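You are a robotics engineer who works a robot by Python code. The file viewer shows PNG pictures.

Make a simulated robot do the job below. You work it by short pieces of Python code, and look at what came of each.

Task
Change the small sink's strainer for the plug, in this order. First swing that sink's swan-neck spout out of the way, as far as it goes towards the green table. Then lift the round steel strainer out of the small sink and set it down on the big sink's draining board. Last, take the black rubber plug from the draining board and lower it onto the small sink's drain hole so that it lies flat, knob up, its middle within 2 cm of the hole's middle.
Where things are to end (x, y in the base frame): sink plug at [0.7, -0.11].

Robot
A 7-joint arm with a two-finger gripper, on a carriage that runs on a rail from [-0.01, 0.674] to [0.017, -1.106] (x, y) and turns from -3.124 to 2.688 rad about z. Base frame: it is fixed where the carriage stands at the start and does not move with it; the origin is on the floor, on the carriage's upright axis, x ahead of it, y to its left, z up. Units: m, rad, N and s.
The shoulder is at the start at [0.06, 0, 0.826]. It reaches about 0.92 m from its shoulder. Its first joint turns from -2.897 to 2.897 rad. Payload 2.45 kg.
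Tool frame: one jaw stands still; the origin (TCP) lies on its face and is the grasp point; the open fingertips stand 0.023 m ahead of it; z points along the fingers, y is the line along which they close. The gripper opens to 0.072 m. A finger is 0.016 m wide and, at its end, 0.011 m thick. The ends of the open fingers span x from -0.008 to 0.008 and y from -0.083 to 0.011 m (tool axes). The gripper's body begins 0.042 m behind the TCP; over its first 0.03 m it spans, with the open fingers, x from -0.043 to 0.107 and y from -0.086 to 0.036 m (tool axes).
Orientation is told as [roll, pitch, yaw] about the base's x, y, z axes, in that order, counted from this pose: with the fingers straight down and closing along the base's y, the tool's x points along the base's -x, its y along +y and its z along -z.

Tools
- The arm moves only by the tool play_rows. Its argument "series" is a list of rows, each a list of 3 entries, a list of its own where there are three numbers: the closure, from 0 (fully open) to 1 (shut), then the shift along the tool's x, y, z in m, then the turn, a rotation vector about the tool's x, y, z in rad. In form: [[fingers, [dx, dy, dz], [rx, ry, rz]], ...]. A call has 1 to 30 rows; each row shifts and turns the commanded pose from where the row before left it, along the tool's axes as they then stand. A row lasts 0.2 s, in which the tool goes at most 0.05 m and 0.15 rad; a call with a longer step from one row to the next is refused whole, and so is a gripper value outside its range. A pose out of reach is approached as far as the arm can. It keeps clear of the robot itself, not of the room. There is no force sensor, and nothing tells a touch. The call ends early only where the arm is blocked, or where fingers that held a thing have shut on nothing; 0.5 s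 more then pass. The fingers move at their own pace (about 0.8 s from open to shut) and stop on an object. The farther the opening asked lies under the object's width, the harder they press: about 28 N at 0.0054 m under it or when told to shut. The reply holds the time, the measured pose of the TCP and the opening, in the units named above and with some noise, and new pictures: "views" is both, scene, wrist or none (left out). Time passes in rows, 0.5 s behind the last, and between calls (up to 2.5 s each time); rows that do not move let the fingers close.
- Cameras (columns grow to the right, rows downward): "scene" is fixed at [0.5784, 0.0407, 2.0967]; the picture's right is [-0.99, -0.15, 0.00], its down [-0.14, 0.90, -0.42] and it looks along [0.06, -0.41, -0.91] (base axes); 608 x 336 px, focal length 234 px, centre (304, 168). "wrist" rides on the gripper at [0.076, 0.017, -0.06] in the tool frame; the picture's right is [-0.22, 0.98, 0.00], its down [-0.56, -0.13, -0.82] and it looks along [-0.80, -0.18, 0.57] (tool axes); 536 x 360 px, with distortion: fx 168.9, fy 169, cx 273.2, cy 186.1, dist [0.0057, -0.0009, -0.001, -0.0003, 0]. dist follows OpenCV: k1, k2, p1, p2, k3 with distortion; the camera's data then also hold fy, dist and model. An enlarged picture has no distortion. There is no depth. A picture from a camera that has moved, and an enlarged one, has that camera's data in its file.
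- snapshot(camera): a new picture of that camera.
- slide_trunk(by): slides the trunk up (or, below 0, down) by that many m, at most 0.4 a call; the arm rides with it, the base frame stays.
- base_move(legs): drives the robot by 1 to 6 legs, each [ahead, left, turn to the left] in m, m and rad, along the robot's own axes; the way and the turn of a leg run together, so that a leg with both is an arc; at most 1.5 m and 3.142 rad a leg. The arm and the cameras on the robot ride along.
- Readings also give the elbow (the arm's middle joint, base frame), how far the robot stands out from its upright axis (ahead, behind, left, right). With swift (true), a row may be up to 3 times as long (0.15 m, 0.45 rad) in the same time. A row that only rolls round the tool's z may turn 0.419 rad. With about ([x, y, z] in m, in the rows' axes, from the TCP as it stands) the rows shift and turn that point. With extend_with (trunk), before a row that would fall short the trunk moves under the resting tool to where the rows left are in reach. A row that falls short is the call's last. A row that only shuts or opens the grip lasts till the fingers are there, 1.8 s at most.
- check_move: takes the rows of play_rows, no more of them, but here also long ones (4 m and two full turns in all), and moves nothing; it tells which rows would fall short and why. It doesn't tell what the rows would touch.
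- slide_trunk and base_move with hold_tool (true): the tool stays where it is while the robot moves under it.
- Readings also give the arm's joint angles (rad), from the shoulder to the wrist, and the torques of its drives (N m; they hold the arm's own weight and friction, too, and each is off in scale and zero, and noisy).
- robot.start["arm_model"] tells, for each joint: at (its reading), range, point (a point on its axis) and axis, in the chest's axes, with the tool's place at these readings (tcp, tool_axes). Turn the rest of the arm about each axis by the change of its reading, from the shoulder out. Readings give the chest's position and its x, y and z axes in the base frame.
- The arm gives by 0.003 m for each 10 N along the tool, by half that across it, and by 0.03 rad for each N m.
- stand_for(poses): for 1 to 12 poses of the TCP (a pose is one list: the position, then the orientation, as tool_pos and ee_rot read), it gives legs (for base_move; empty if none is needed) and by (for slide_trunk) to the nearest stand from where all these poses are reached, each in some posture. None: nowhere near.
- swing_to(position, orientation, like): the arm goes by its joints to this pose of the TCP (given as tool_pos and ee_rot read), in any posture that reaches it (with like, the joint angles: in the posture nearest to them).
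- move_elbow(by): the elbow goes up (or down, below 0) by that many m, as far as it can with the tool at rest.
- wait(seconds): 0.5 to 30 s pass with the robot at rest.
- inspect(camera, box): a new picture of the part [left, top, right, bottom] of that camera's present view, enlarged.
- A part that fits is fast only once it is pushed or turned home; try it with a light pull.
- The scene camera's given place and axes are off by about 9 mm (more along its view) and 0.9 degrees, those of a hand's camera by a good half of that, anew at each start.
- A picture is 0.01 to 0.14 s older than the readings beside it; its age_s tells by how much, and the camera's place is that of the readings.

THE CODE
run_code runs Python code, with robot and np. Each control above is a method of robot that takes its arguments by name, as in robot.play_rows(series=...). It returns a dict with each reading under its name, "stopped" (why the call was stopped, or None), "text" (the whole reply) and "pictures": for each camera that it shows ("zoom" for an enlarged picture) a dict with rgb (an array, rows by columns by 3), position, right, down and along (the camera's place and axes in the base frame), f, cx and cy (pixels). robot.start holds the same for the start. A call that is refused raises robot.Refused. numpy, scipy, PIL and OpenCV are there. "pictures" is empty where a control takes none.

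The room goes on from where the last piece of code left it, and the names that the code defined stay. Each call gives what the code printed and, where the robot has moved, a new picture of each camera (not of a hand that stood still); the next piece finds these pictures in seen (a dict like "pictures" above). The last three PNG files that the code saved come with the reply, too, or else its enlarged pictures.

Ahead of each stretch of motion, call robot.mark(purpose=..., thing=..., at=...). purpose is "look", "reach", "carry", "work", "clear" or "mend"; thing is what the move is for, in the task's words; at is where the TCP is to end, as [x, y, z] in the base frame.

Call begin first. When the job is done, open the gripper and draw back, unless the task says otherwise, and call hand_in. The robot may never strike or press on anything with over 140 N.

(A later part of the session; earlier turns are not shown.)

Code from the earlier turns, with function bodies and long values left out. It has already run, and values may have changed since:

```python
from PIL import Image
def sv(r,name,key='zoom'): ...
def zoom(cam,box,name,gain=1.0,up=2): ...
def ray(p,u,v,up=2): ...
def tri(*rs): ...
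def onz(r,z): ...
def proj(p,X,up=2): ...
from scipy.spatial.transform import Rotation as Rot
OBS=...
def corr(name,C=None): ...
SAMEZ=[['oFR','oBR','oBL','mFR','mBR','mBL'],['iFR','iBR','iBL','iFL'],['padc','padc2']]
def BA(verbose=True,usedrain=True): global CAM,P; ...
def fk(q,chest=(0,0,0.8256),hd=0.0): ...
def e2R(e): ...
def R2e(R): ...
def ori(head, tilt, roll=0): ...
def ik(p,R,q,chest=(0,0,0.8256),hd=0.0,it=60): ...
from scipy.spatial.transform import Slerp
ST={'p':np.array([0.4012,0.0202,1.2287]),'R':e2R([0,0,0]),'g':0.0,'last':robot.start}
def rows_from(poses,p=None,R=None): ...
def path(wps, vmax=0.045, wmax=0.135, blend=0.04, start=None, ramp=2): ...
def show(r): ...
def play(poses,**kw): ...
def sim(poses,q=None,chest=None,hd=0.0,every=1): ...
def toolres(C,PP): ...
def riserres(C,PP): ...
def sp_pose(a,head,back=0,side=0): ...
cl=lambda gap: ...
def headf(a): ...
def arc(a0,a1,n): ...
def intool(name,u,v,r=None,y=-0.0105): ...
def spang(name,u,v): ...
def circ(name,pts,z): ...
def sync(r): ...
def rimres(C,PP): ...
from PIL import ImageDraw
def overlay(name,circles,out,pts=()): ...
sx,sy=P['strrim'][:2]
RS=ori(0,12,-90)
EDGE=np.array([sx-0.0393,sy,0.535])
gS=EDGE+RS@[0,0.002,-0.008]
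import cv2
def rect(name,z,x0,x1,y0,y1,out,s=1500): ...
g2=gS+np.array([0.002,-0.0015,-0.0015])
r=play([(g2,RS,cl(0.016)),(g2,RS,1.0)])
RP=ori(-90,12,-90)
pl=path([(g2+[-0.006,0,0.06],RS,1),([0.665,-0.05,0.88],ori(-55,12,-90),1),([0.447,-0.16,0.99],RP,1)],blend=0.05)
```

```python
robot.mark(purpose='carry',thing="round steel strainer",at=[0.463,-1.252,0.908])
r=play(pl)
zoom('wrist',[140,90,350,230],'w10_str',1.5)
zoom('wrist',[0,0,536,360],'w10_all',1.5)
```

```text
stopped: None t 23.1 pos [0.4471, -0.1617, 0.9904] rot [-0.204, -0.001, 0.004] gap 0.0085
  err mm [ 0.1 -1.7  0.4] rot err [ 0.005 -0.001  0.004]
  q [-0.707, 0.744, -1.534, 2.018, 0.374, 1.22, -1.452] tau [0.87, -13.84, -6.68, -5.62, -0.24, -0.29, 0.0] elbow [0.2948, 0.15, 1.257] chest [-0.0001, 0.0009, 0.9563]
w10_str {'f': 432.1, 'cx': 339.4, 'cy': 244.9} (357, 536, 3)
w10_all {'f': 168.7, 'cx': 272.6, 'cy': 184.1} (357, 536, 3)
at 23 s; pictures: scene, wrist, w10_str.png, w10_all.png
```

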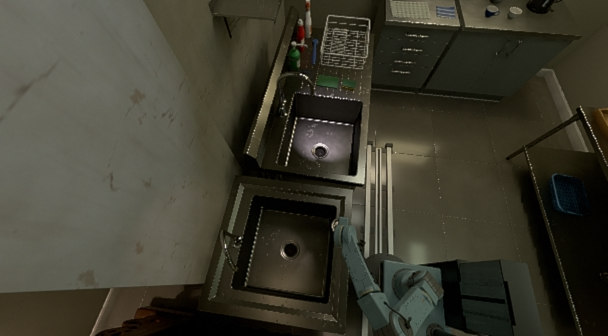

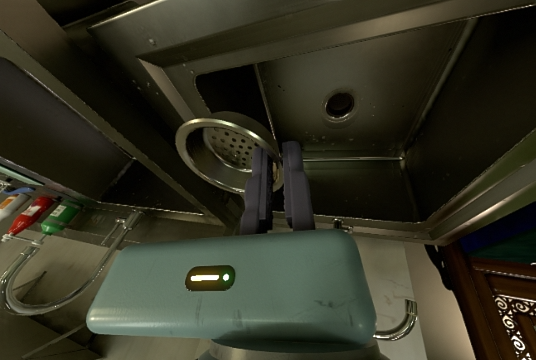

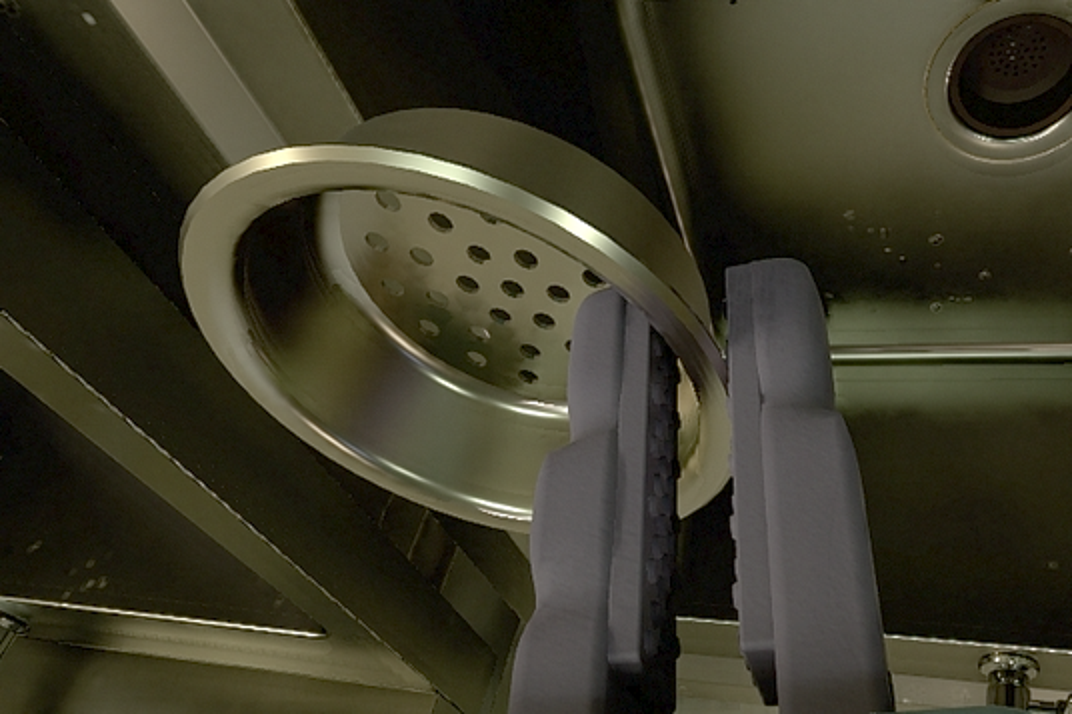

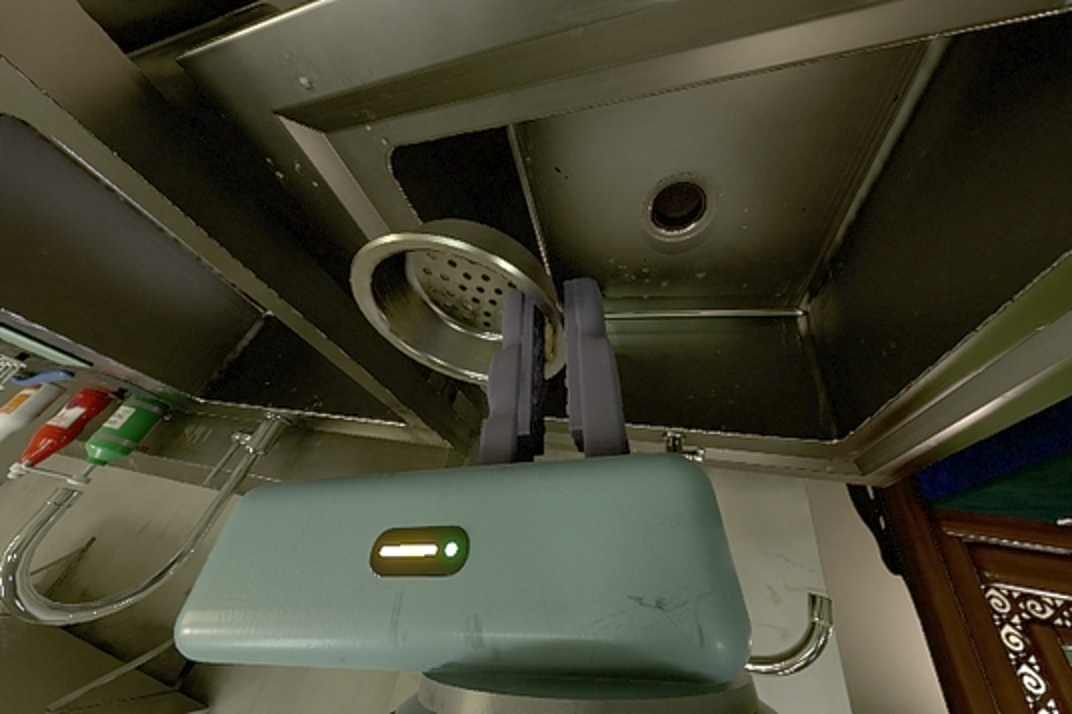

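```python
zoom('wrist',[295,75,385,135],'w10_drain',1.5)
r=robot.base_move(legs=[[0.0152,-1.07,0.0]]);sync(r);show(r);print(r['robot x, y, heading'])
zoom('wrist',[0,0,536,360],'w11_all',1.5)
zoom('scene',[270,45,385,109],'s11',1.6)
```

```text
w10_drain {'f': 1008.2, 'cx': -129.8, 'cy': 660.2} (357, 536, 3)
stopped: None t 28.7 pos [0.4641, -1.2288, 0.9907] rot [-0.206, -0.001, 0.004] gap 0.0085
  err mm [0. 0. 0.] rot err [0. 0. 0.]
  q [-0.707, 0.744, -1.532, 2.019, 0.375, 1.218, -1.452] tau [0.92, -13.71, -6.89, -5.5, -0.08, -0.43, -0.02] elbow [0.3142, -0.9181, 1.2563] chest [0.0164, -1.0677, 0.9553]
[0.0154, -1.0684, 0.002]
w11_all {'f': 168.7, 'cx': 272.6, 'cy': 184.1} (357, 536, 3)
s11 {'f': 1225.7, 'cx': 180.6, 'cy': 645.8} (336, 608, 3)
at 29 s; pictures: scene, wrist, w10_drain.png, w11_all.png, s11.png
```

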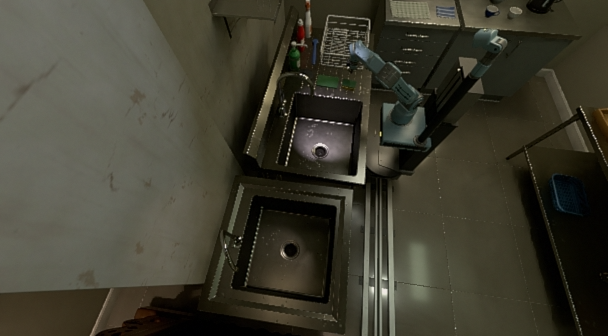

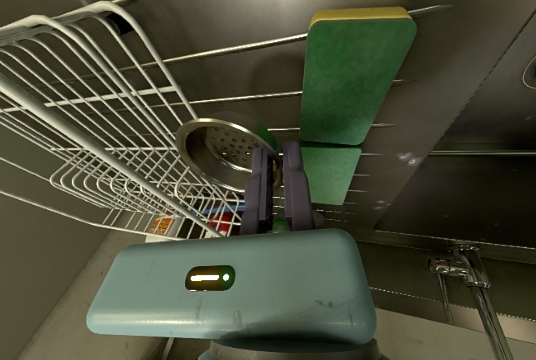

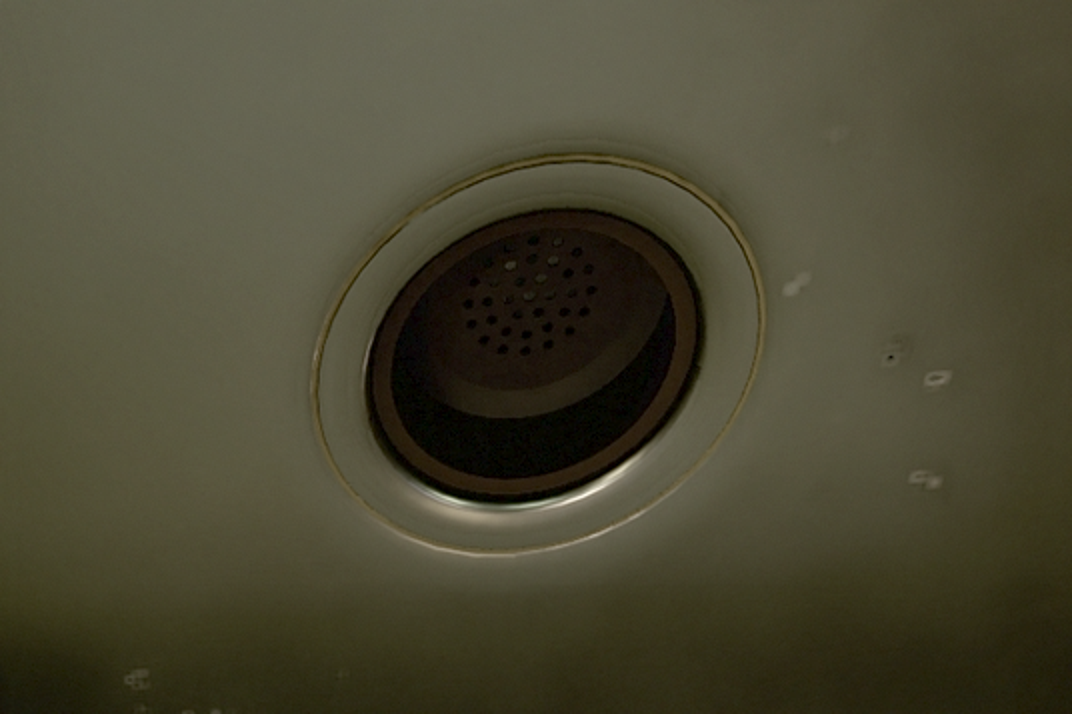

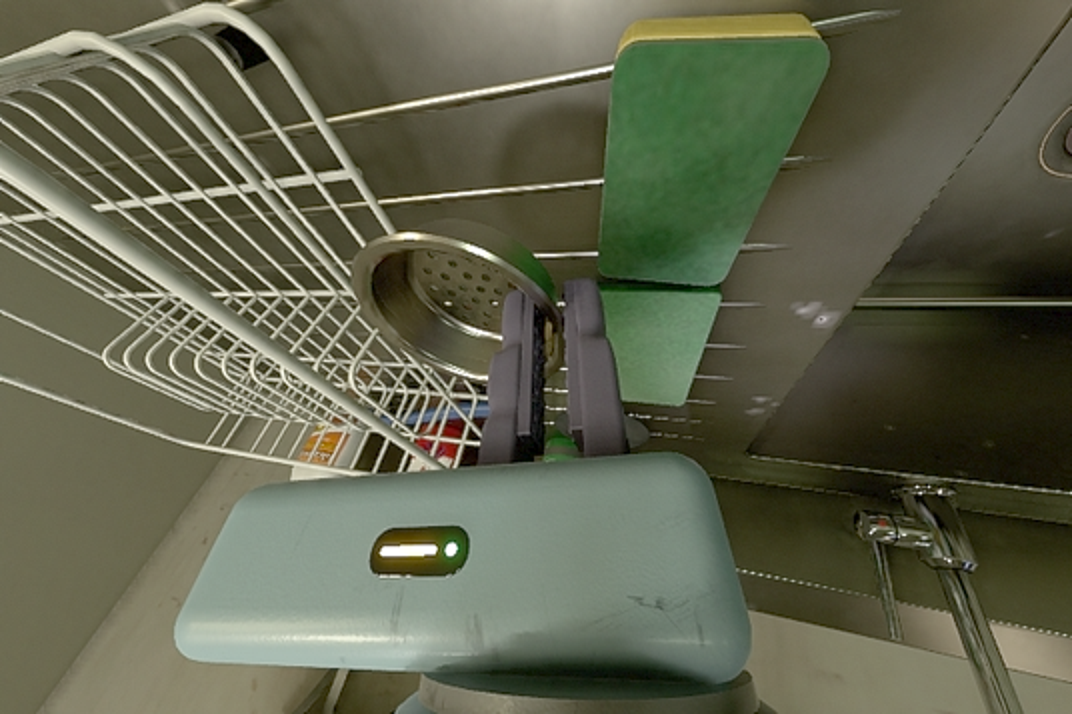

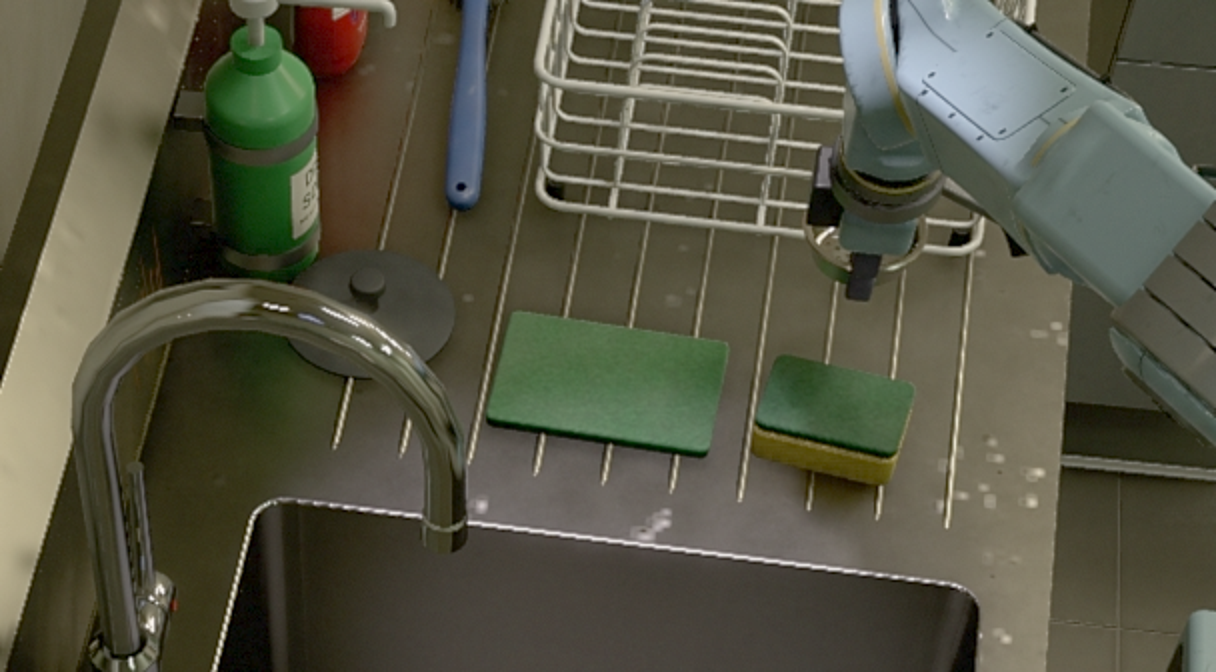

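```python
zoom('wrist',[270,60,480,200],'w11_rib',1.4)
zoom('scene',[310,68,370,101],'s11_rib',1.5)
zoom('wrist',[250,170,370,250],'w11_plug',1.6)
```

```text
w11_rib {'f': 432.9, 'cx': 8.4, 'cy': 321.2} (357, 536, 3)
s11_rib {'f': 2365.8, 'cx': -60.8, 'cy': 1014.1} (336, 608, 3)
w11_plug {'f': 754.9, 'cx': 103.7, 'cy': 71.7} (357, 536, 3)
at 29 s; pictures: w11_rib.png, s11_rib.png, w11_plug.png
```

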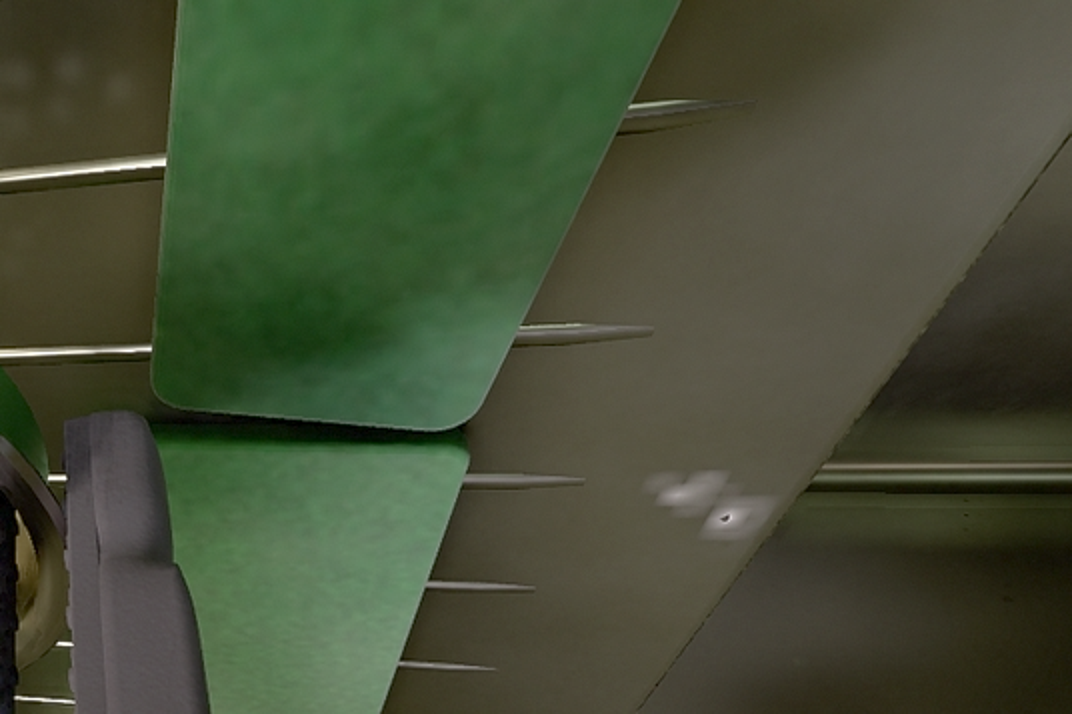

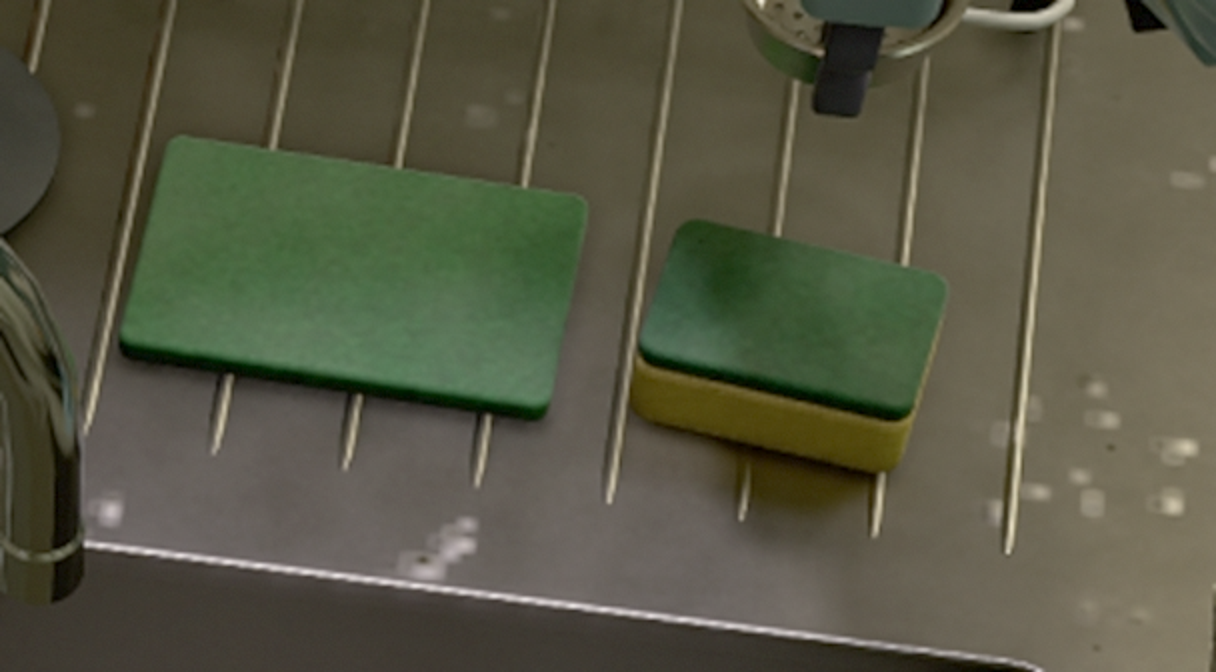

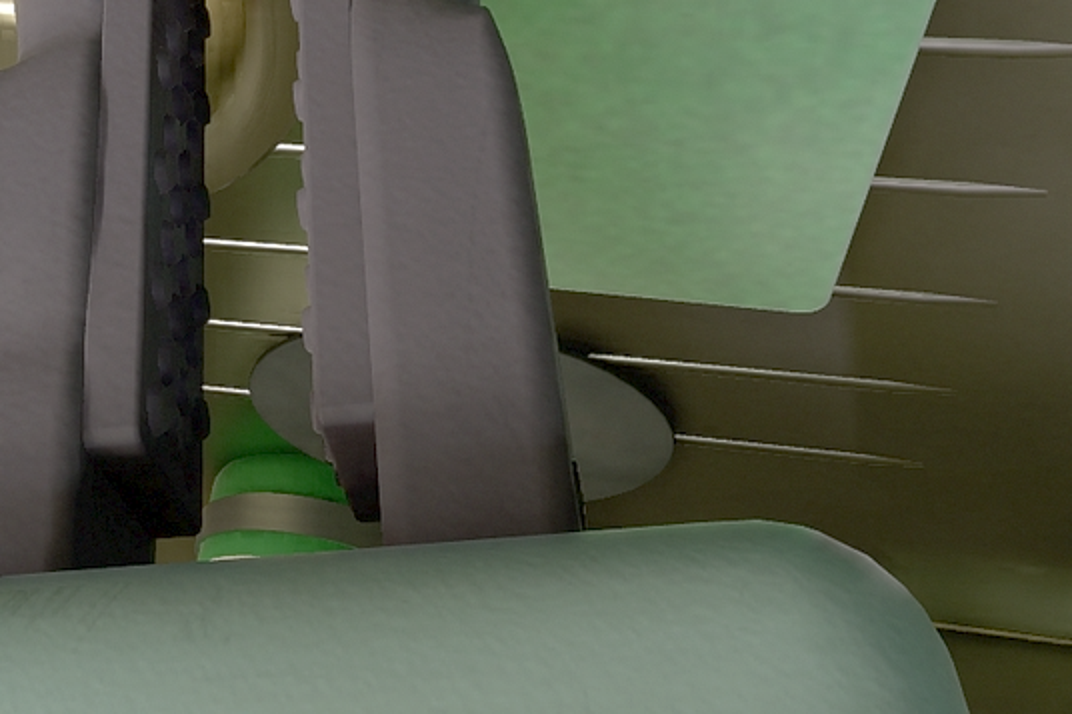

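```python
OBS['rib1']=[('s11_rib',875,539),('w11_all',899,12)]
OBS['rib2']=[('s11_rib',742,522),('w11_rib',755,103)]
OBS['rib3']=[('s11_rib',609,505),('w11_rib',655,331)]
OBS['rib4']=[('s11_rib',477,489),('w11_rib',585,482)]
OBS['rib5']=[('s11_rib',345,472),('w11_rib',535,589)]
OBS['rib6']=[('s11_rib',215,456),('w11_rib',497,668)]
OBS['rib9']=[('s_plug',426,442),('w11_plug',924,466)]
OBS['dr4']=[('s11_rib',423,564),('w11_rib',727,517)]
OBS['spA']=[('s11_rib',686,222),('w11_rib',158,398)]
OBS['spB']=[('s11_rib',945,280),('w11_all',624,48)]
OBS['rackfoot']=[('s11',958,238),('w11_all',246,50)]
OBS['drain'].append(('w10_drain',536,358));OBS['grate'].append(('w10_drain',530,297))
SAMEZ.append(['rib1','rib2','rib3','rib4','rib5','rib6','rib9','bigFL'])
BA()
print([onz(ray(corr('w11_all'),u,v),0.99) for u,v in [(20,170),(200,298),(400,437)]])
print([onz(ray(corr('w11_all'),u,v),0.877) for u,v in [(480,92),(480,192),(560,256)]])
```

```text
cost 34.17397898999536 {'s': array([ 0.0091, -0.005 ,  0.0025, -0.0008, -0.0016, -0.0081]), 'w': array([ 0.0019, -0.0073, -0.0017, -0.0054,  0.0015, -0.0092])}
drain [ 0.7005 -0.1048  0.5082] [(0.5, 1.2), (1.4, 0.2), (-5.1, 0.5)]
grate [ 0.7011 -0.1053  0.4781] [(0.0, 0.6), (0.2, -1.9), (-1.5, 1.5)]
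strrim [0.8038 0.0232 0.5353] [(0.4, -0.7), (0.8, 5.3)]
strbot [0.8042 0.0233 0.514 ] [(-0.4, 0.2), (1.2, -3.4), (1.1, -1.8), (-1.1, 1.5)]
speck [0.7191 0.0725 0.5131] [(0.6, -0.2), (-0.3, -1.3), (-0.5, 0.2)]
speck2 [0.5889 0.118  0.5108] [(-0.0, -0.0), (0.1, -0.0)]
speck3 [ 0.617  -0.2896  0.5107] [(0.1, -0.1), (0.2, 0.0)]
d1 [ 0.8407 -0.0532  0.5123] [(-0.0, 0.2), (-0.6, 0.1)]
d2 [ 0.8932 -0.1516  0.5146] [(-0.1, 0.1), (-0.5, 0.0)]
d3 [ 0.8229 -0.1531  0.5131] [(-0.1, 0.2), (-0.6, 0.0)]
ring [ 0.8099 -0.1307  1.0285] [(0.1, 0.4), (-1.9, 1.7), (0.1, -0.5)]
base [ 0.9752 -0.0899  0.7857] [(0.2, -0.1), (-1.3, 0.2)]
oFR [ 0.3749 -0.4681  0.7969] [(-0.2, -0.4), (0.3, -0.4)]
oBR [ 1.0887 -0.4562  0.7967] [(0.0, 0.0), (-0.0, 0.2)]
oBL [1.0771 0.2607 0.7967] [(0.0, -0.3), (0.7, 0.1)]
mFR [ 0.4149 -0.4205  0.7968] [(-0.4, -0.1), (-0.1, -0.3)]
mBR [ 1.0449 -0.4085  0.7968] [(-0.2, 0.3), (-0.7, -0.2)]
mBL [1.0357 0.213  0.7966] [(0.2, -0.7), (2.1, 0.6)]
iFR [ 0.4375 -0.3996  0.7843] [(2.6, -0.6), (1.3, 0.8)]
iBR [ 1.0199 -0.3899  0.7844] [(-0.0, 0.1), (-0.2, 0.1)]
iBL [1.0099 0.1912 0.7846] [(-0.2, 0.0), (-0.3, -0.7)]
iFL [0.4287 0.1816 0.7844] [(-0.4, -0.8), (0.7, -0.3)]
bigFL [ 0.3262 -0.4827  0.8745] [(-1.0, -0.1), (-0.1, -0.5)]
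knob [ 0.7844 -1.256   0.9057] [(0.3, -0.1), (0.5, 0.2)]
padc [ 0.691  -1.1679  0.8845] [(-0.1, 0.0), (-0.2, -0.1)]
padc2 [ 0.6873 -1.2663  0.8845] [(-2.5, 0.6), (-4.1, -1.2)]
brush [ 0.7365 -1.3742  0.8893] [(0.6, -0.2), (1.0, 0.4)]
sp1 [ 0.9333 -0.4936  0.9906] [(-0.4, 0.4), (-1.1, -0.1)]
sp2 [ 0.9703 -0.4936  1.0291] [(-0.4, 0.4), (-0.9, -0.1)]
bigring [ 0.6833 -0.8817  1.0977] [(1.7, -0.6), (2.9, 0.8)]
tip [ 0.8058 -0.1313  1.0031] [(-1.1, 1.4), (0.2, -0.4)]
rib1 [ 0.429  -1.1296  0.8741] [(-0.5, -0.4), (0.2, -0.3)]
rib2 [ 0.474  -1.1303  0.8743] [(-0.9, -0.7), (0.2, -0.6)]
rib3 [ 0.5191 -1.1306  0.8747] [(-0.7, -0.4), (0.2, -0.8)]
rib4 [ 0.564  -1.1314  0.8745] [(-0.7, -0.9), (0.5, -1.1)]
rib5 [ 0.6089 -1.1323  0.8742] [(-0.2, -0.4), (0.3, -0.3)]
rib6 [ 0.6534 -1.1333  0.8737] [(0.1, -0.4), (0.4, 0.3)]
rib9 [ 0.7879 -1.1351  0.8748] [(-0.2, 0.3), (-0.2, -0.5)]
dr4 [ 0.5782 -1.0962  0.8736] [(0.1, 0.2), (-0.1, 0.2)]
spA [ 0.5056 -1.2301  0.906 ] [(0.1, 0.1), (-0.1, 0.1)]
spB [ 0.4154 -1.2146  0.9073] [(4.5, 1.9), (-0.6, 2.8)]
rackfoot [ 0.3921 -1.3766  0.8867] [(0.3, 1.7), (-0.8, 0.8)]
[array([ 0.3923, -1.3625,  0.99  ]), array([ 0.4386, -1.3634,  0.99  ]), array([ 0.5681, -1.3616,  0.99  ])]
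[array([ 0.4256, -1.2799,  0.877 ]), array([ 0.4691, -1.298 ,  0.877 ]), array([ 0.5151, -1.2602,  0.877 ])]
at 29 s; pictures: none, as the robot has not moved
```

```python
pS=np.array([0.447,-1.255,0.904])
robot.mark(purpose='carry',thing="round steel strainer",at=[float(a) for a in pS])
pl=path([(pS+[0,0,0.04],RP,1),(pS,RP,1)],vmax=0.022,blend=0.015,ramp=2)
r=play(pl)
zoom('wrist',[140,90,350,230],'w12_str',1.5)
zoom('scene',[315,55,385,95],'s12',1.6)
```

```text
stopped: None t 30.5 pos [0.4455, -1.255, 0.9049] rot [-0.209, -0.002, 0.003] gap 0.0085
  err mm [-1.5 -0.   0.9] rot err [ 0.    -0.002  0.003]
  q [-0.548, 0.805, -1.349, 2.157, 0.648, 0.963, -1.571] tau [0.07, -14.25, -4.95, -2.84, 0.08, 0.19, 0.01] elbow [0.3534, -0.9446, 1.2314] chest [0.0165, -1.068, 0.9549]
w12_str {'f': 432.1, 'cx': 339.4, 'cy': 244.9} (357, 536, 3)
s12 {'f': 1961.1, 'cx': -82.4, 'cy': 949.2} (336, 608, 3)
at 31 s; pictures: scene, wrist, w12_str.png, s12.png
```

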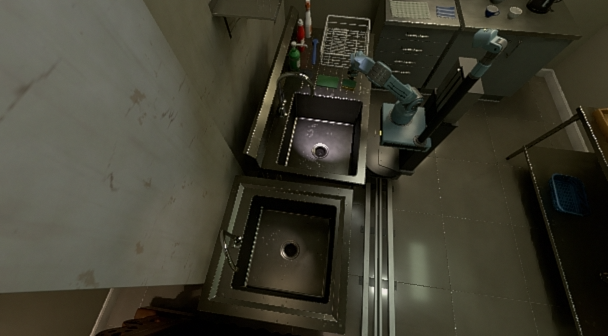

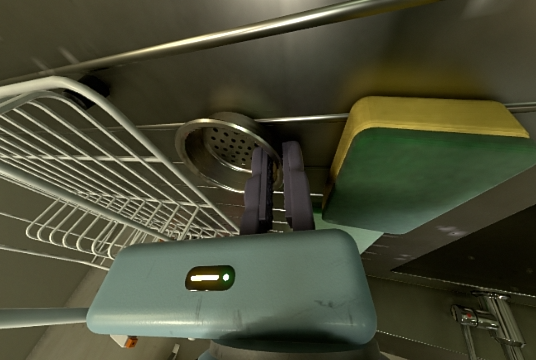

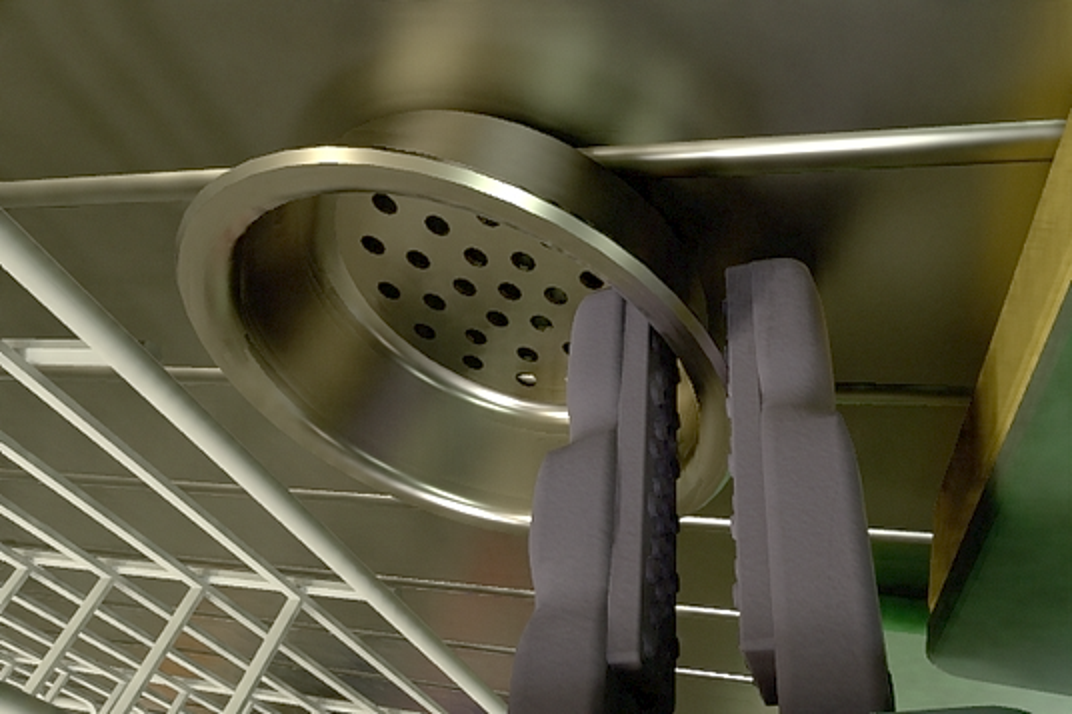

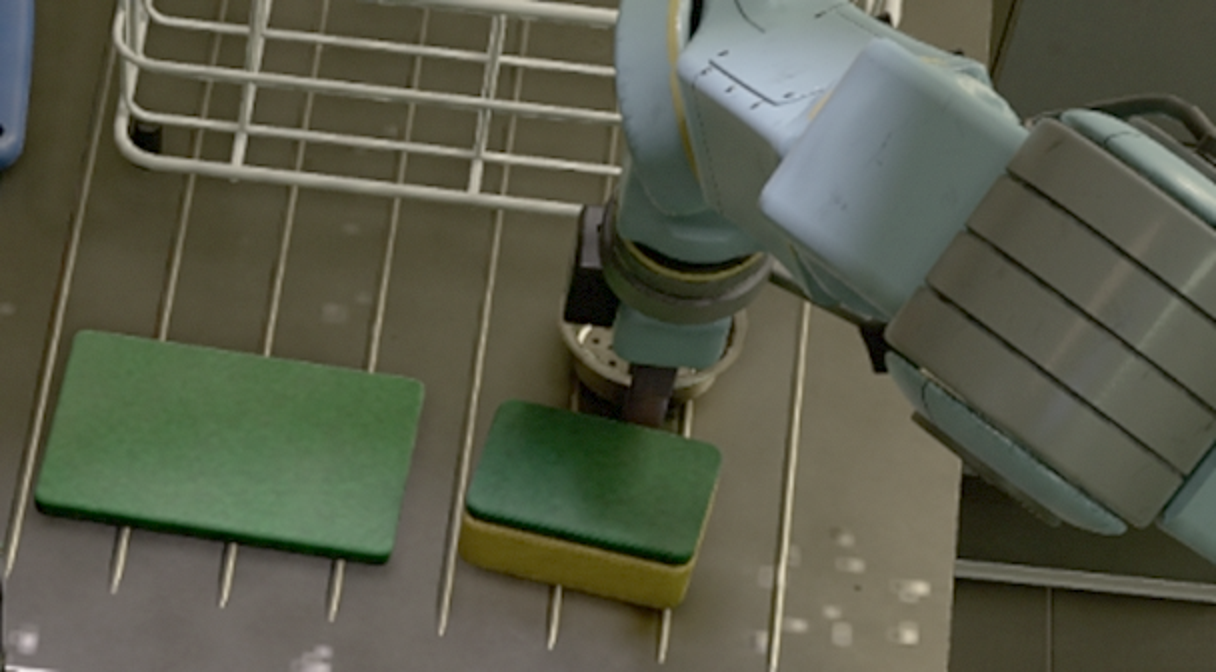

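```python
GO=cl(0.026)
pl=[(pS,RP,GO),(pS+RP@[0,0.004,-0.005],RP,GO),(pS+RP@[0,0.006,-0.028],RP,GO),(pS+RP@[0,0.006,-0.06],RP,GO)]
robot.mark(purpose='clear',thing="round steel strainer",at=[float(a) for a in pl[-1][0]])
r=play(pl)
zoom('wrist',[0,0,536,360],'w13_all',1.5)
def ony(r_,y):
    o,d=r_;return o+d*(y-o[1])/d[1]
for y in(-1.295,-1.31):print([ony(ray(corr('s_board'),u,v),y) for u,v in[(424,72),(537,93),(537,108),(430,180)]])
KN=P['knob']-[0,0,0.004];KD=0.024
RK=ori(-18,21)
gK=KN-RK@[0,-KD/2,0.012]
preK=gK+RK@[0,0.010,-0.055]
pl=path([(np.array([0.52,-1.232,0.99]),Slerp([0,1],Rot.from_matrix([RP,RK]))(0.25).as_matrix(),cl(0.032)),(preK+[-0.04,0.003,0.02],RK,cl(0.046)),(preK,RK,cl(0.046))])
sim(pl+[(gK,RK,1)]);print(robot.check_move(series=rows_from(pl))['text'])
```

```text
stopped: None t 32.2 pos [0.4452, -1.2355, 0.9615] rot [-0.211, -0.002, 0.003] gap 0.0264
  err mm [-1.8  1.2  0.1] rot err [-0.002 -0.002  0.003]
  q [-0.684, 0.749, -1.501, 2.114, 0.466, 1.1, -1.491] tau [1.52, -14.03, -6.16, -4.96, -0.08, -0.42, -0.07] elbow [0.3135, -0.9219, 1.2522] chest [0.0168, -1.0681, 0.9552]
w13_all {'f': 168.7, 'cx': 272.6, 'cy': 184.1} (357, 536, 3)
[array([ 0.8599, -1.295 ,  1.0916]), array([ 0.7754, -1.295 ,  1.0838]), array([ 0.7754, -1.295 ,  1.0714]), array([ 0.8594, -1.295 ,  0.9991])]
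[array([ 0.8631, -1.31  ,  1.0802]), array([ 0.7776, -1.31  ,  1.0723]), array([ 0.7776, -1.31  ,  1.0598]), array([ 0.8626, -1.31  ,  0.9867])]
0 [ 0.46  -1.236  0.966] q [-0.68  0.76 -1.49  2.07  0.46  1.14 -1.46] e 0.0 elb [ 0.32 -0.92  1.25] wr [ 0.46 -1.2   1.14]
1 [ 0.486 -1.234  0.976] q [-0.65  0.77 -1.48  1.99  0.46  1.2  -1.43] e 0.0 elb [ 0.33 -0.93  1.24] wr [ 0.48 -1.2   1.15]
2 [ 0.525 -1.232  0.987] q [-0.61  0.8  -1.45  1.88  0.49  1.27 -1.37] e 0.0 elb [ 0.34 -0.93  1.24] wr [ 0.51 -1.2   1.16]
3 [ 0.566 -1.23   0.989] q [-0.56  0.84 -1.41  1.76  0.54  1.31 -1.31] e 0.0 elb [ 0.36 -0.94  1.22] wr [ 0.54 -1.2   1.17]
4 [ 0.607 -1.229  0.988] q [-0.5   0.89 -1.37  1.65  0.6   1.35 -1.24] e 0.0 elb [ 0.37 -0.95  1.21] wr [ 0.57 -1.2   1.16]
5 [ 0.649 -1.227  0.986] q [-0.45  0.94 -1.35  1.53  0.66  1.38 -1.16] e 0.0 elb [ 0.39 -0.96  1.19] wr [ 0.6  -1.2   1.16]
6 [ 0.69  -1.226  0.985] q [-0.39  0.99 -1.33  1.4   0.73  1.41 -1.07] e 0.0 elb [ 0.41 -0.97  1.17] wr [ 0.64 -1.2   1.16]
7 [ 0.73  -1.226  0.979] q [-0.33  1.06 -1.31  1.25  0.78  1.43 -0.98] e 0.0 elb [ 0.43 -0.99  1.15] wr [ 0.67 -1.21  1.15]
8 [ 0.756 -1.227  0.97 ] q [-0.28  1.11 -1.3   1.13  0.8   1.45 -0.91] e 0.0 elb [ 0.44 -1.    1.13] wr [ 0.69 -1.21  1.14]
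9 [ 0.768 -1.228  0.964] q [-0.25  1.13 -1.3   1.06  0.8   1.46 -0.88] e 0.0 elb [ 0.45 -1.01  1.12] wr [ 0.71 -1.21  1.13]
10 [ 0.784 -1.243  0.913] q [-0.2   1.22 -1.27  1.02  0.88  1.4  -0.87] e 0.0 elb [ 0.46 -1.03  1.08] wr [ 0.72 -1.22  1.08]
every row is in reach
at 32 s; pictures: scene, wrist, w13_all.png
```

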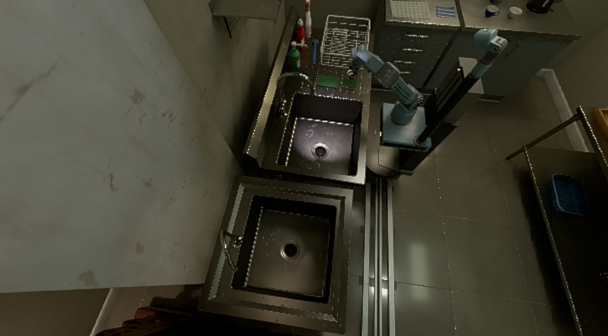

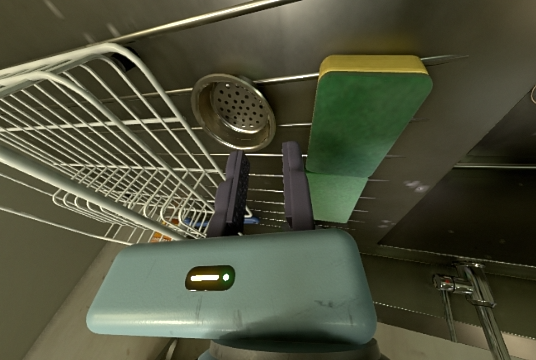

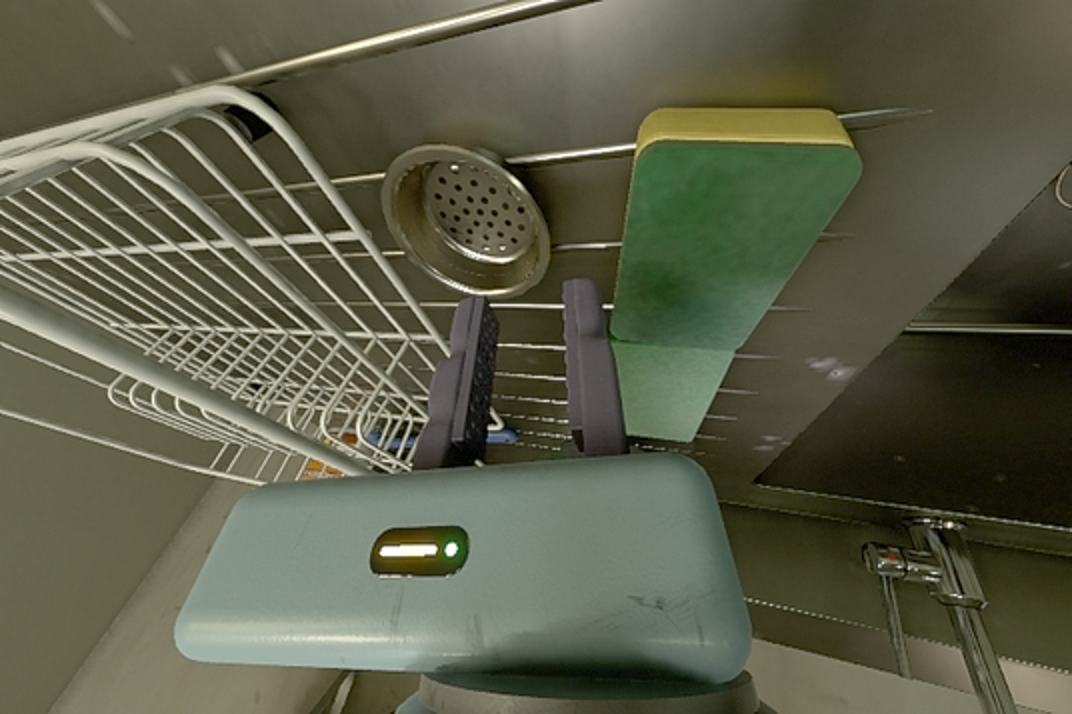

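```python
RK=ori(-25,23)
gK=KN-RK@[0,-KD/2,0.012]
preK=gK+RK@[0,0.010,-0.055]
pl=path([(np.array([0.52,-1.231,0.978]),Slerp([0,1],Rot.from_matrix([RP,RK]))(0.22).as_matrix(),cl(0.032)),(preK+[-0.04,0.002,0.014],RK,cl(0.046)),(preK,RK,cl(0.046))])
robot.mark(purpose='reach',thing="black rubber plug",at=[float(a) for a in gK])
r=play(pl)
zoom('wrist',[150,50,360,190],'w14_plug',1.6)
zoom('scene',[270,30,370,100],'s14',1.6)
print(proj(corr('w14_plug'),P['knob']))
```

```text
stopped: None t 34.7 pos [0.7708, -1.2258, 0.9624] rot [0.002, -0.401, -0.442] gap 0.0465
  err mm [ 0.8 -0.8 -1. ] rot err [ 0.002 -0.    -0.005]
  q [-0.284, 1.162, -1.351, 1.089, 0.838, 1.421, -0.75] tau [0.72, -27.29, -7.56, -3.41, 0.06, -0.48, -0.12] elbow [0.4499, -0.9981, 1.109] chest [0.0165, -1.068, 0.9554]
w14_plug {'f': 432.0, 'cx': 314.0, 'cy': 346.5} (357, 536, 3)
s14 {'f': 1120.6, 'cx': 227.2, 'cy': 662.4} (336, 608, 3)
(np.float64(541.4953685961781), np.float64(389.9304919675389))
at 35 s; pictures: scene, wrist, w14_plug.png, s14.png
```

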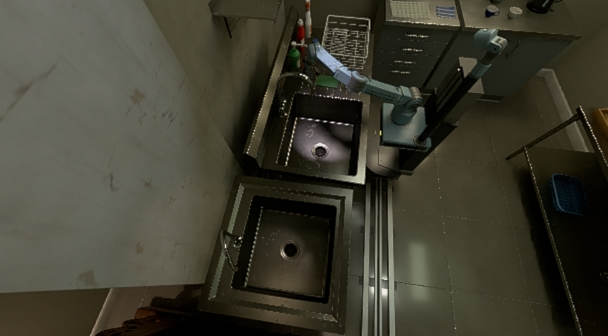

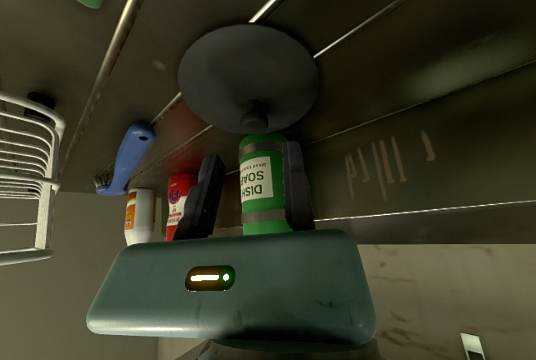

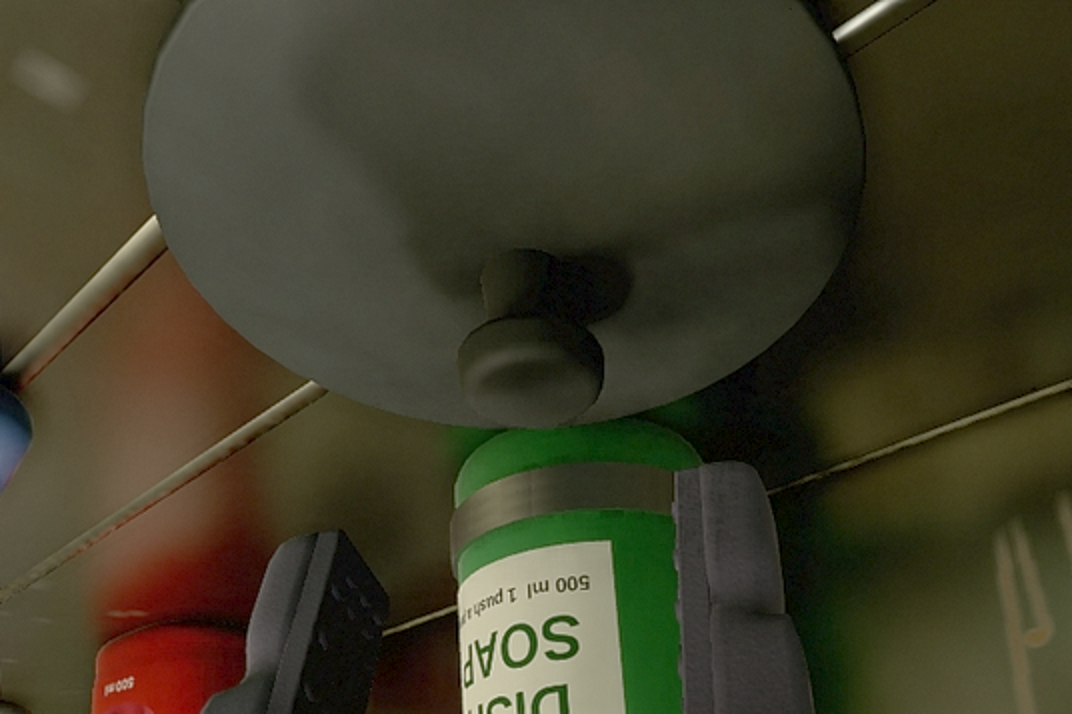

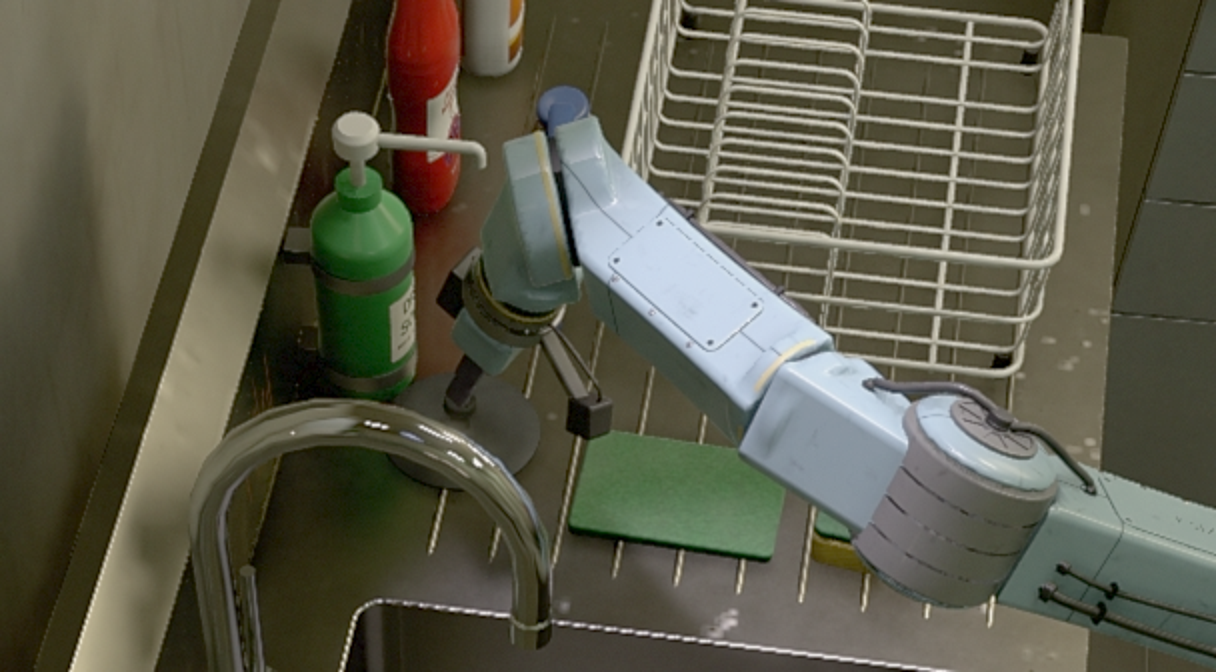

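```python
OBS['knob']=[('s_plug',468,225),('w14_plug',533,388)]
BA(False);print(P['knob'])
DISC=[(190,0),(150,90),(144,165),(175,268),(260,350),(400,413),(740,368),(820,270),(864,150),(850,75),(806,0)]
for z in (0.874,0.877,0.88):print(z,circ('w14_plug',DISC,z),circ('s_plug',[(580,265),(480,184),(410,199),(450,349),(385,320),(560,213),(555,320)],z))
c=corr('w14_plug');a=ray(c,457,368)[1];b=ray(c,604,365)[1];print('head dia',np.linalg.norm(a-b)*np.linalg.norm(P['knob']-[0,0,0.004]-c['position']))
kx,ky,kz=P['knob']
overlay('w14_plug',[(kx,ky,kz-0.002,0.012,'red'),(kx,ky,kz-0.007,0.012,'cyan'),(kx,ky,0.885,0.0065,'yellow'),(kx,ky,0.877,0.0575,'lime')],'ov.png')
```

```text
cost 34.22165008937122 {'s': array([ 0.009 , -0.005 ,  0.0023, -0.0009, -0.0018, -0.0079]), 'w': array([ 0.002 , -0.0072, -0.0017, -0.0054,  0.0015, -0.0091])}
[ 0.7851 -1.2585  0.9039]
0.874 (array([ 0.787 , -1.2609,  0.0614]), np.float64(0.0024)) (array([ 0.7844, -1.2622,  0.06  ]), np.float64(0.0016))
0.877 (array([ 0.7843, -1.2585,  0.0598]), np.float64(0.0023)) (array([ 0.7839, -1.2591,  0.0598]), np.float64(0.0016))
0.88 (array([ 0.7816, -1.2562,  0.0582]), np.float64(0.0023)) (array([ 0.7834, -1.2558,  0.0597]), np.float64(0.0016))
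head dia 0.025475792937975573
at 35 s; pictures: ov.png
```

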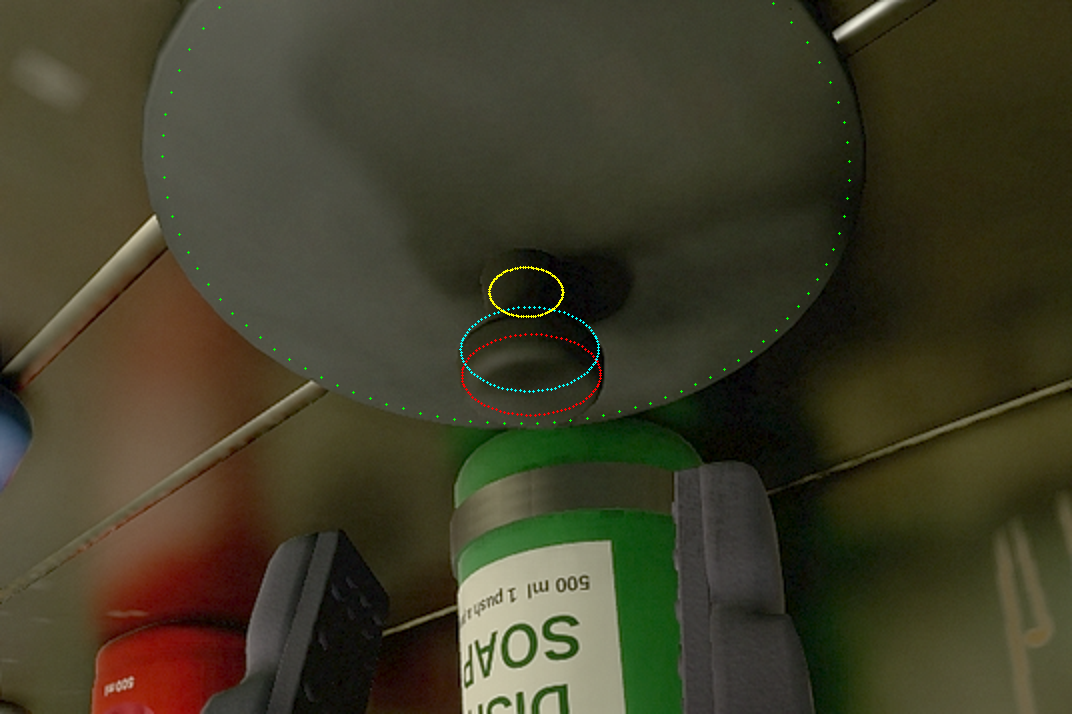

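```python
L=tri(ray(corr('s_plug'),374,170),ray(corr('w14_plug'),611,541));print(L,np.linalg.norm(L[0][:2]-P['knob'][:2]))
KN=np.array([0.7848,-1.2585,0.9005]);KD=0.025
gK=KN-RK@[0,-KD/2-0.001,0.011]
pl=path([(gK+RK@[0,0.006,-0.016],RK,cl(0.042)),(gK,RK,cl(0.038))],vmax=0.022,blend=0.006,ramp=1)
pl+=[(gK,RK,1.0)]
r=play(pl)
TK=(np.array(r['tool_pos']),e2R(r['ee_rot']))
zoom('wrist',[130,40,400,220],'w15_plug',1.7)
zoom('scene',[270,30,370,100],'s15',1.6)
```

```text
(array([ 0.8396, -1.2849,  0.9088]), [0.0005, 0.0005]) 0.06052910775704591
stopped: None t 36.3 pos [0.7862, -1.2433, 0.9091] rot [0.002, -0.401, -0.44] gap 0.0248
  err mm [-0.4  1.1 -1.5] rot err [ 0.002 -0.    -0.003]
  q [-0.225, 1.246, -1.314, 1.037, 0.916, 1.354, -0.735] tau [0.64, -27.65, -7.48, -3.22, 0.17, -0.46, -0.07] elbow [0.4625, -1.0181, 1.077] chest [0.017, -1.0667, 0.9552]
w15_plug {'f': 336.4, 'cx': 283.9, 'cy': 289.3} (357, 536, 3)
s15 {'f': 1120.6, 'cx': 227.2, 'cy': 662.4} (336, 608, 3)
at 36 s; pictures: scene, wrist, w15_plug.png, s15.png
```

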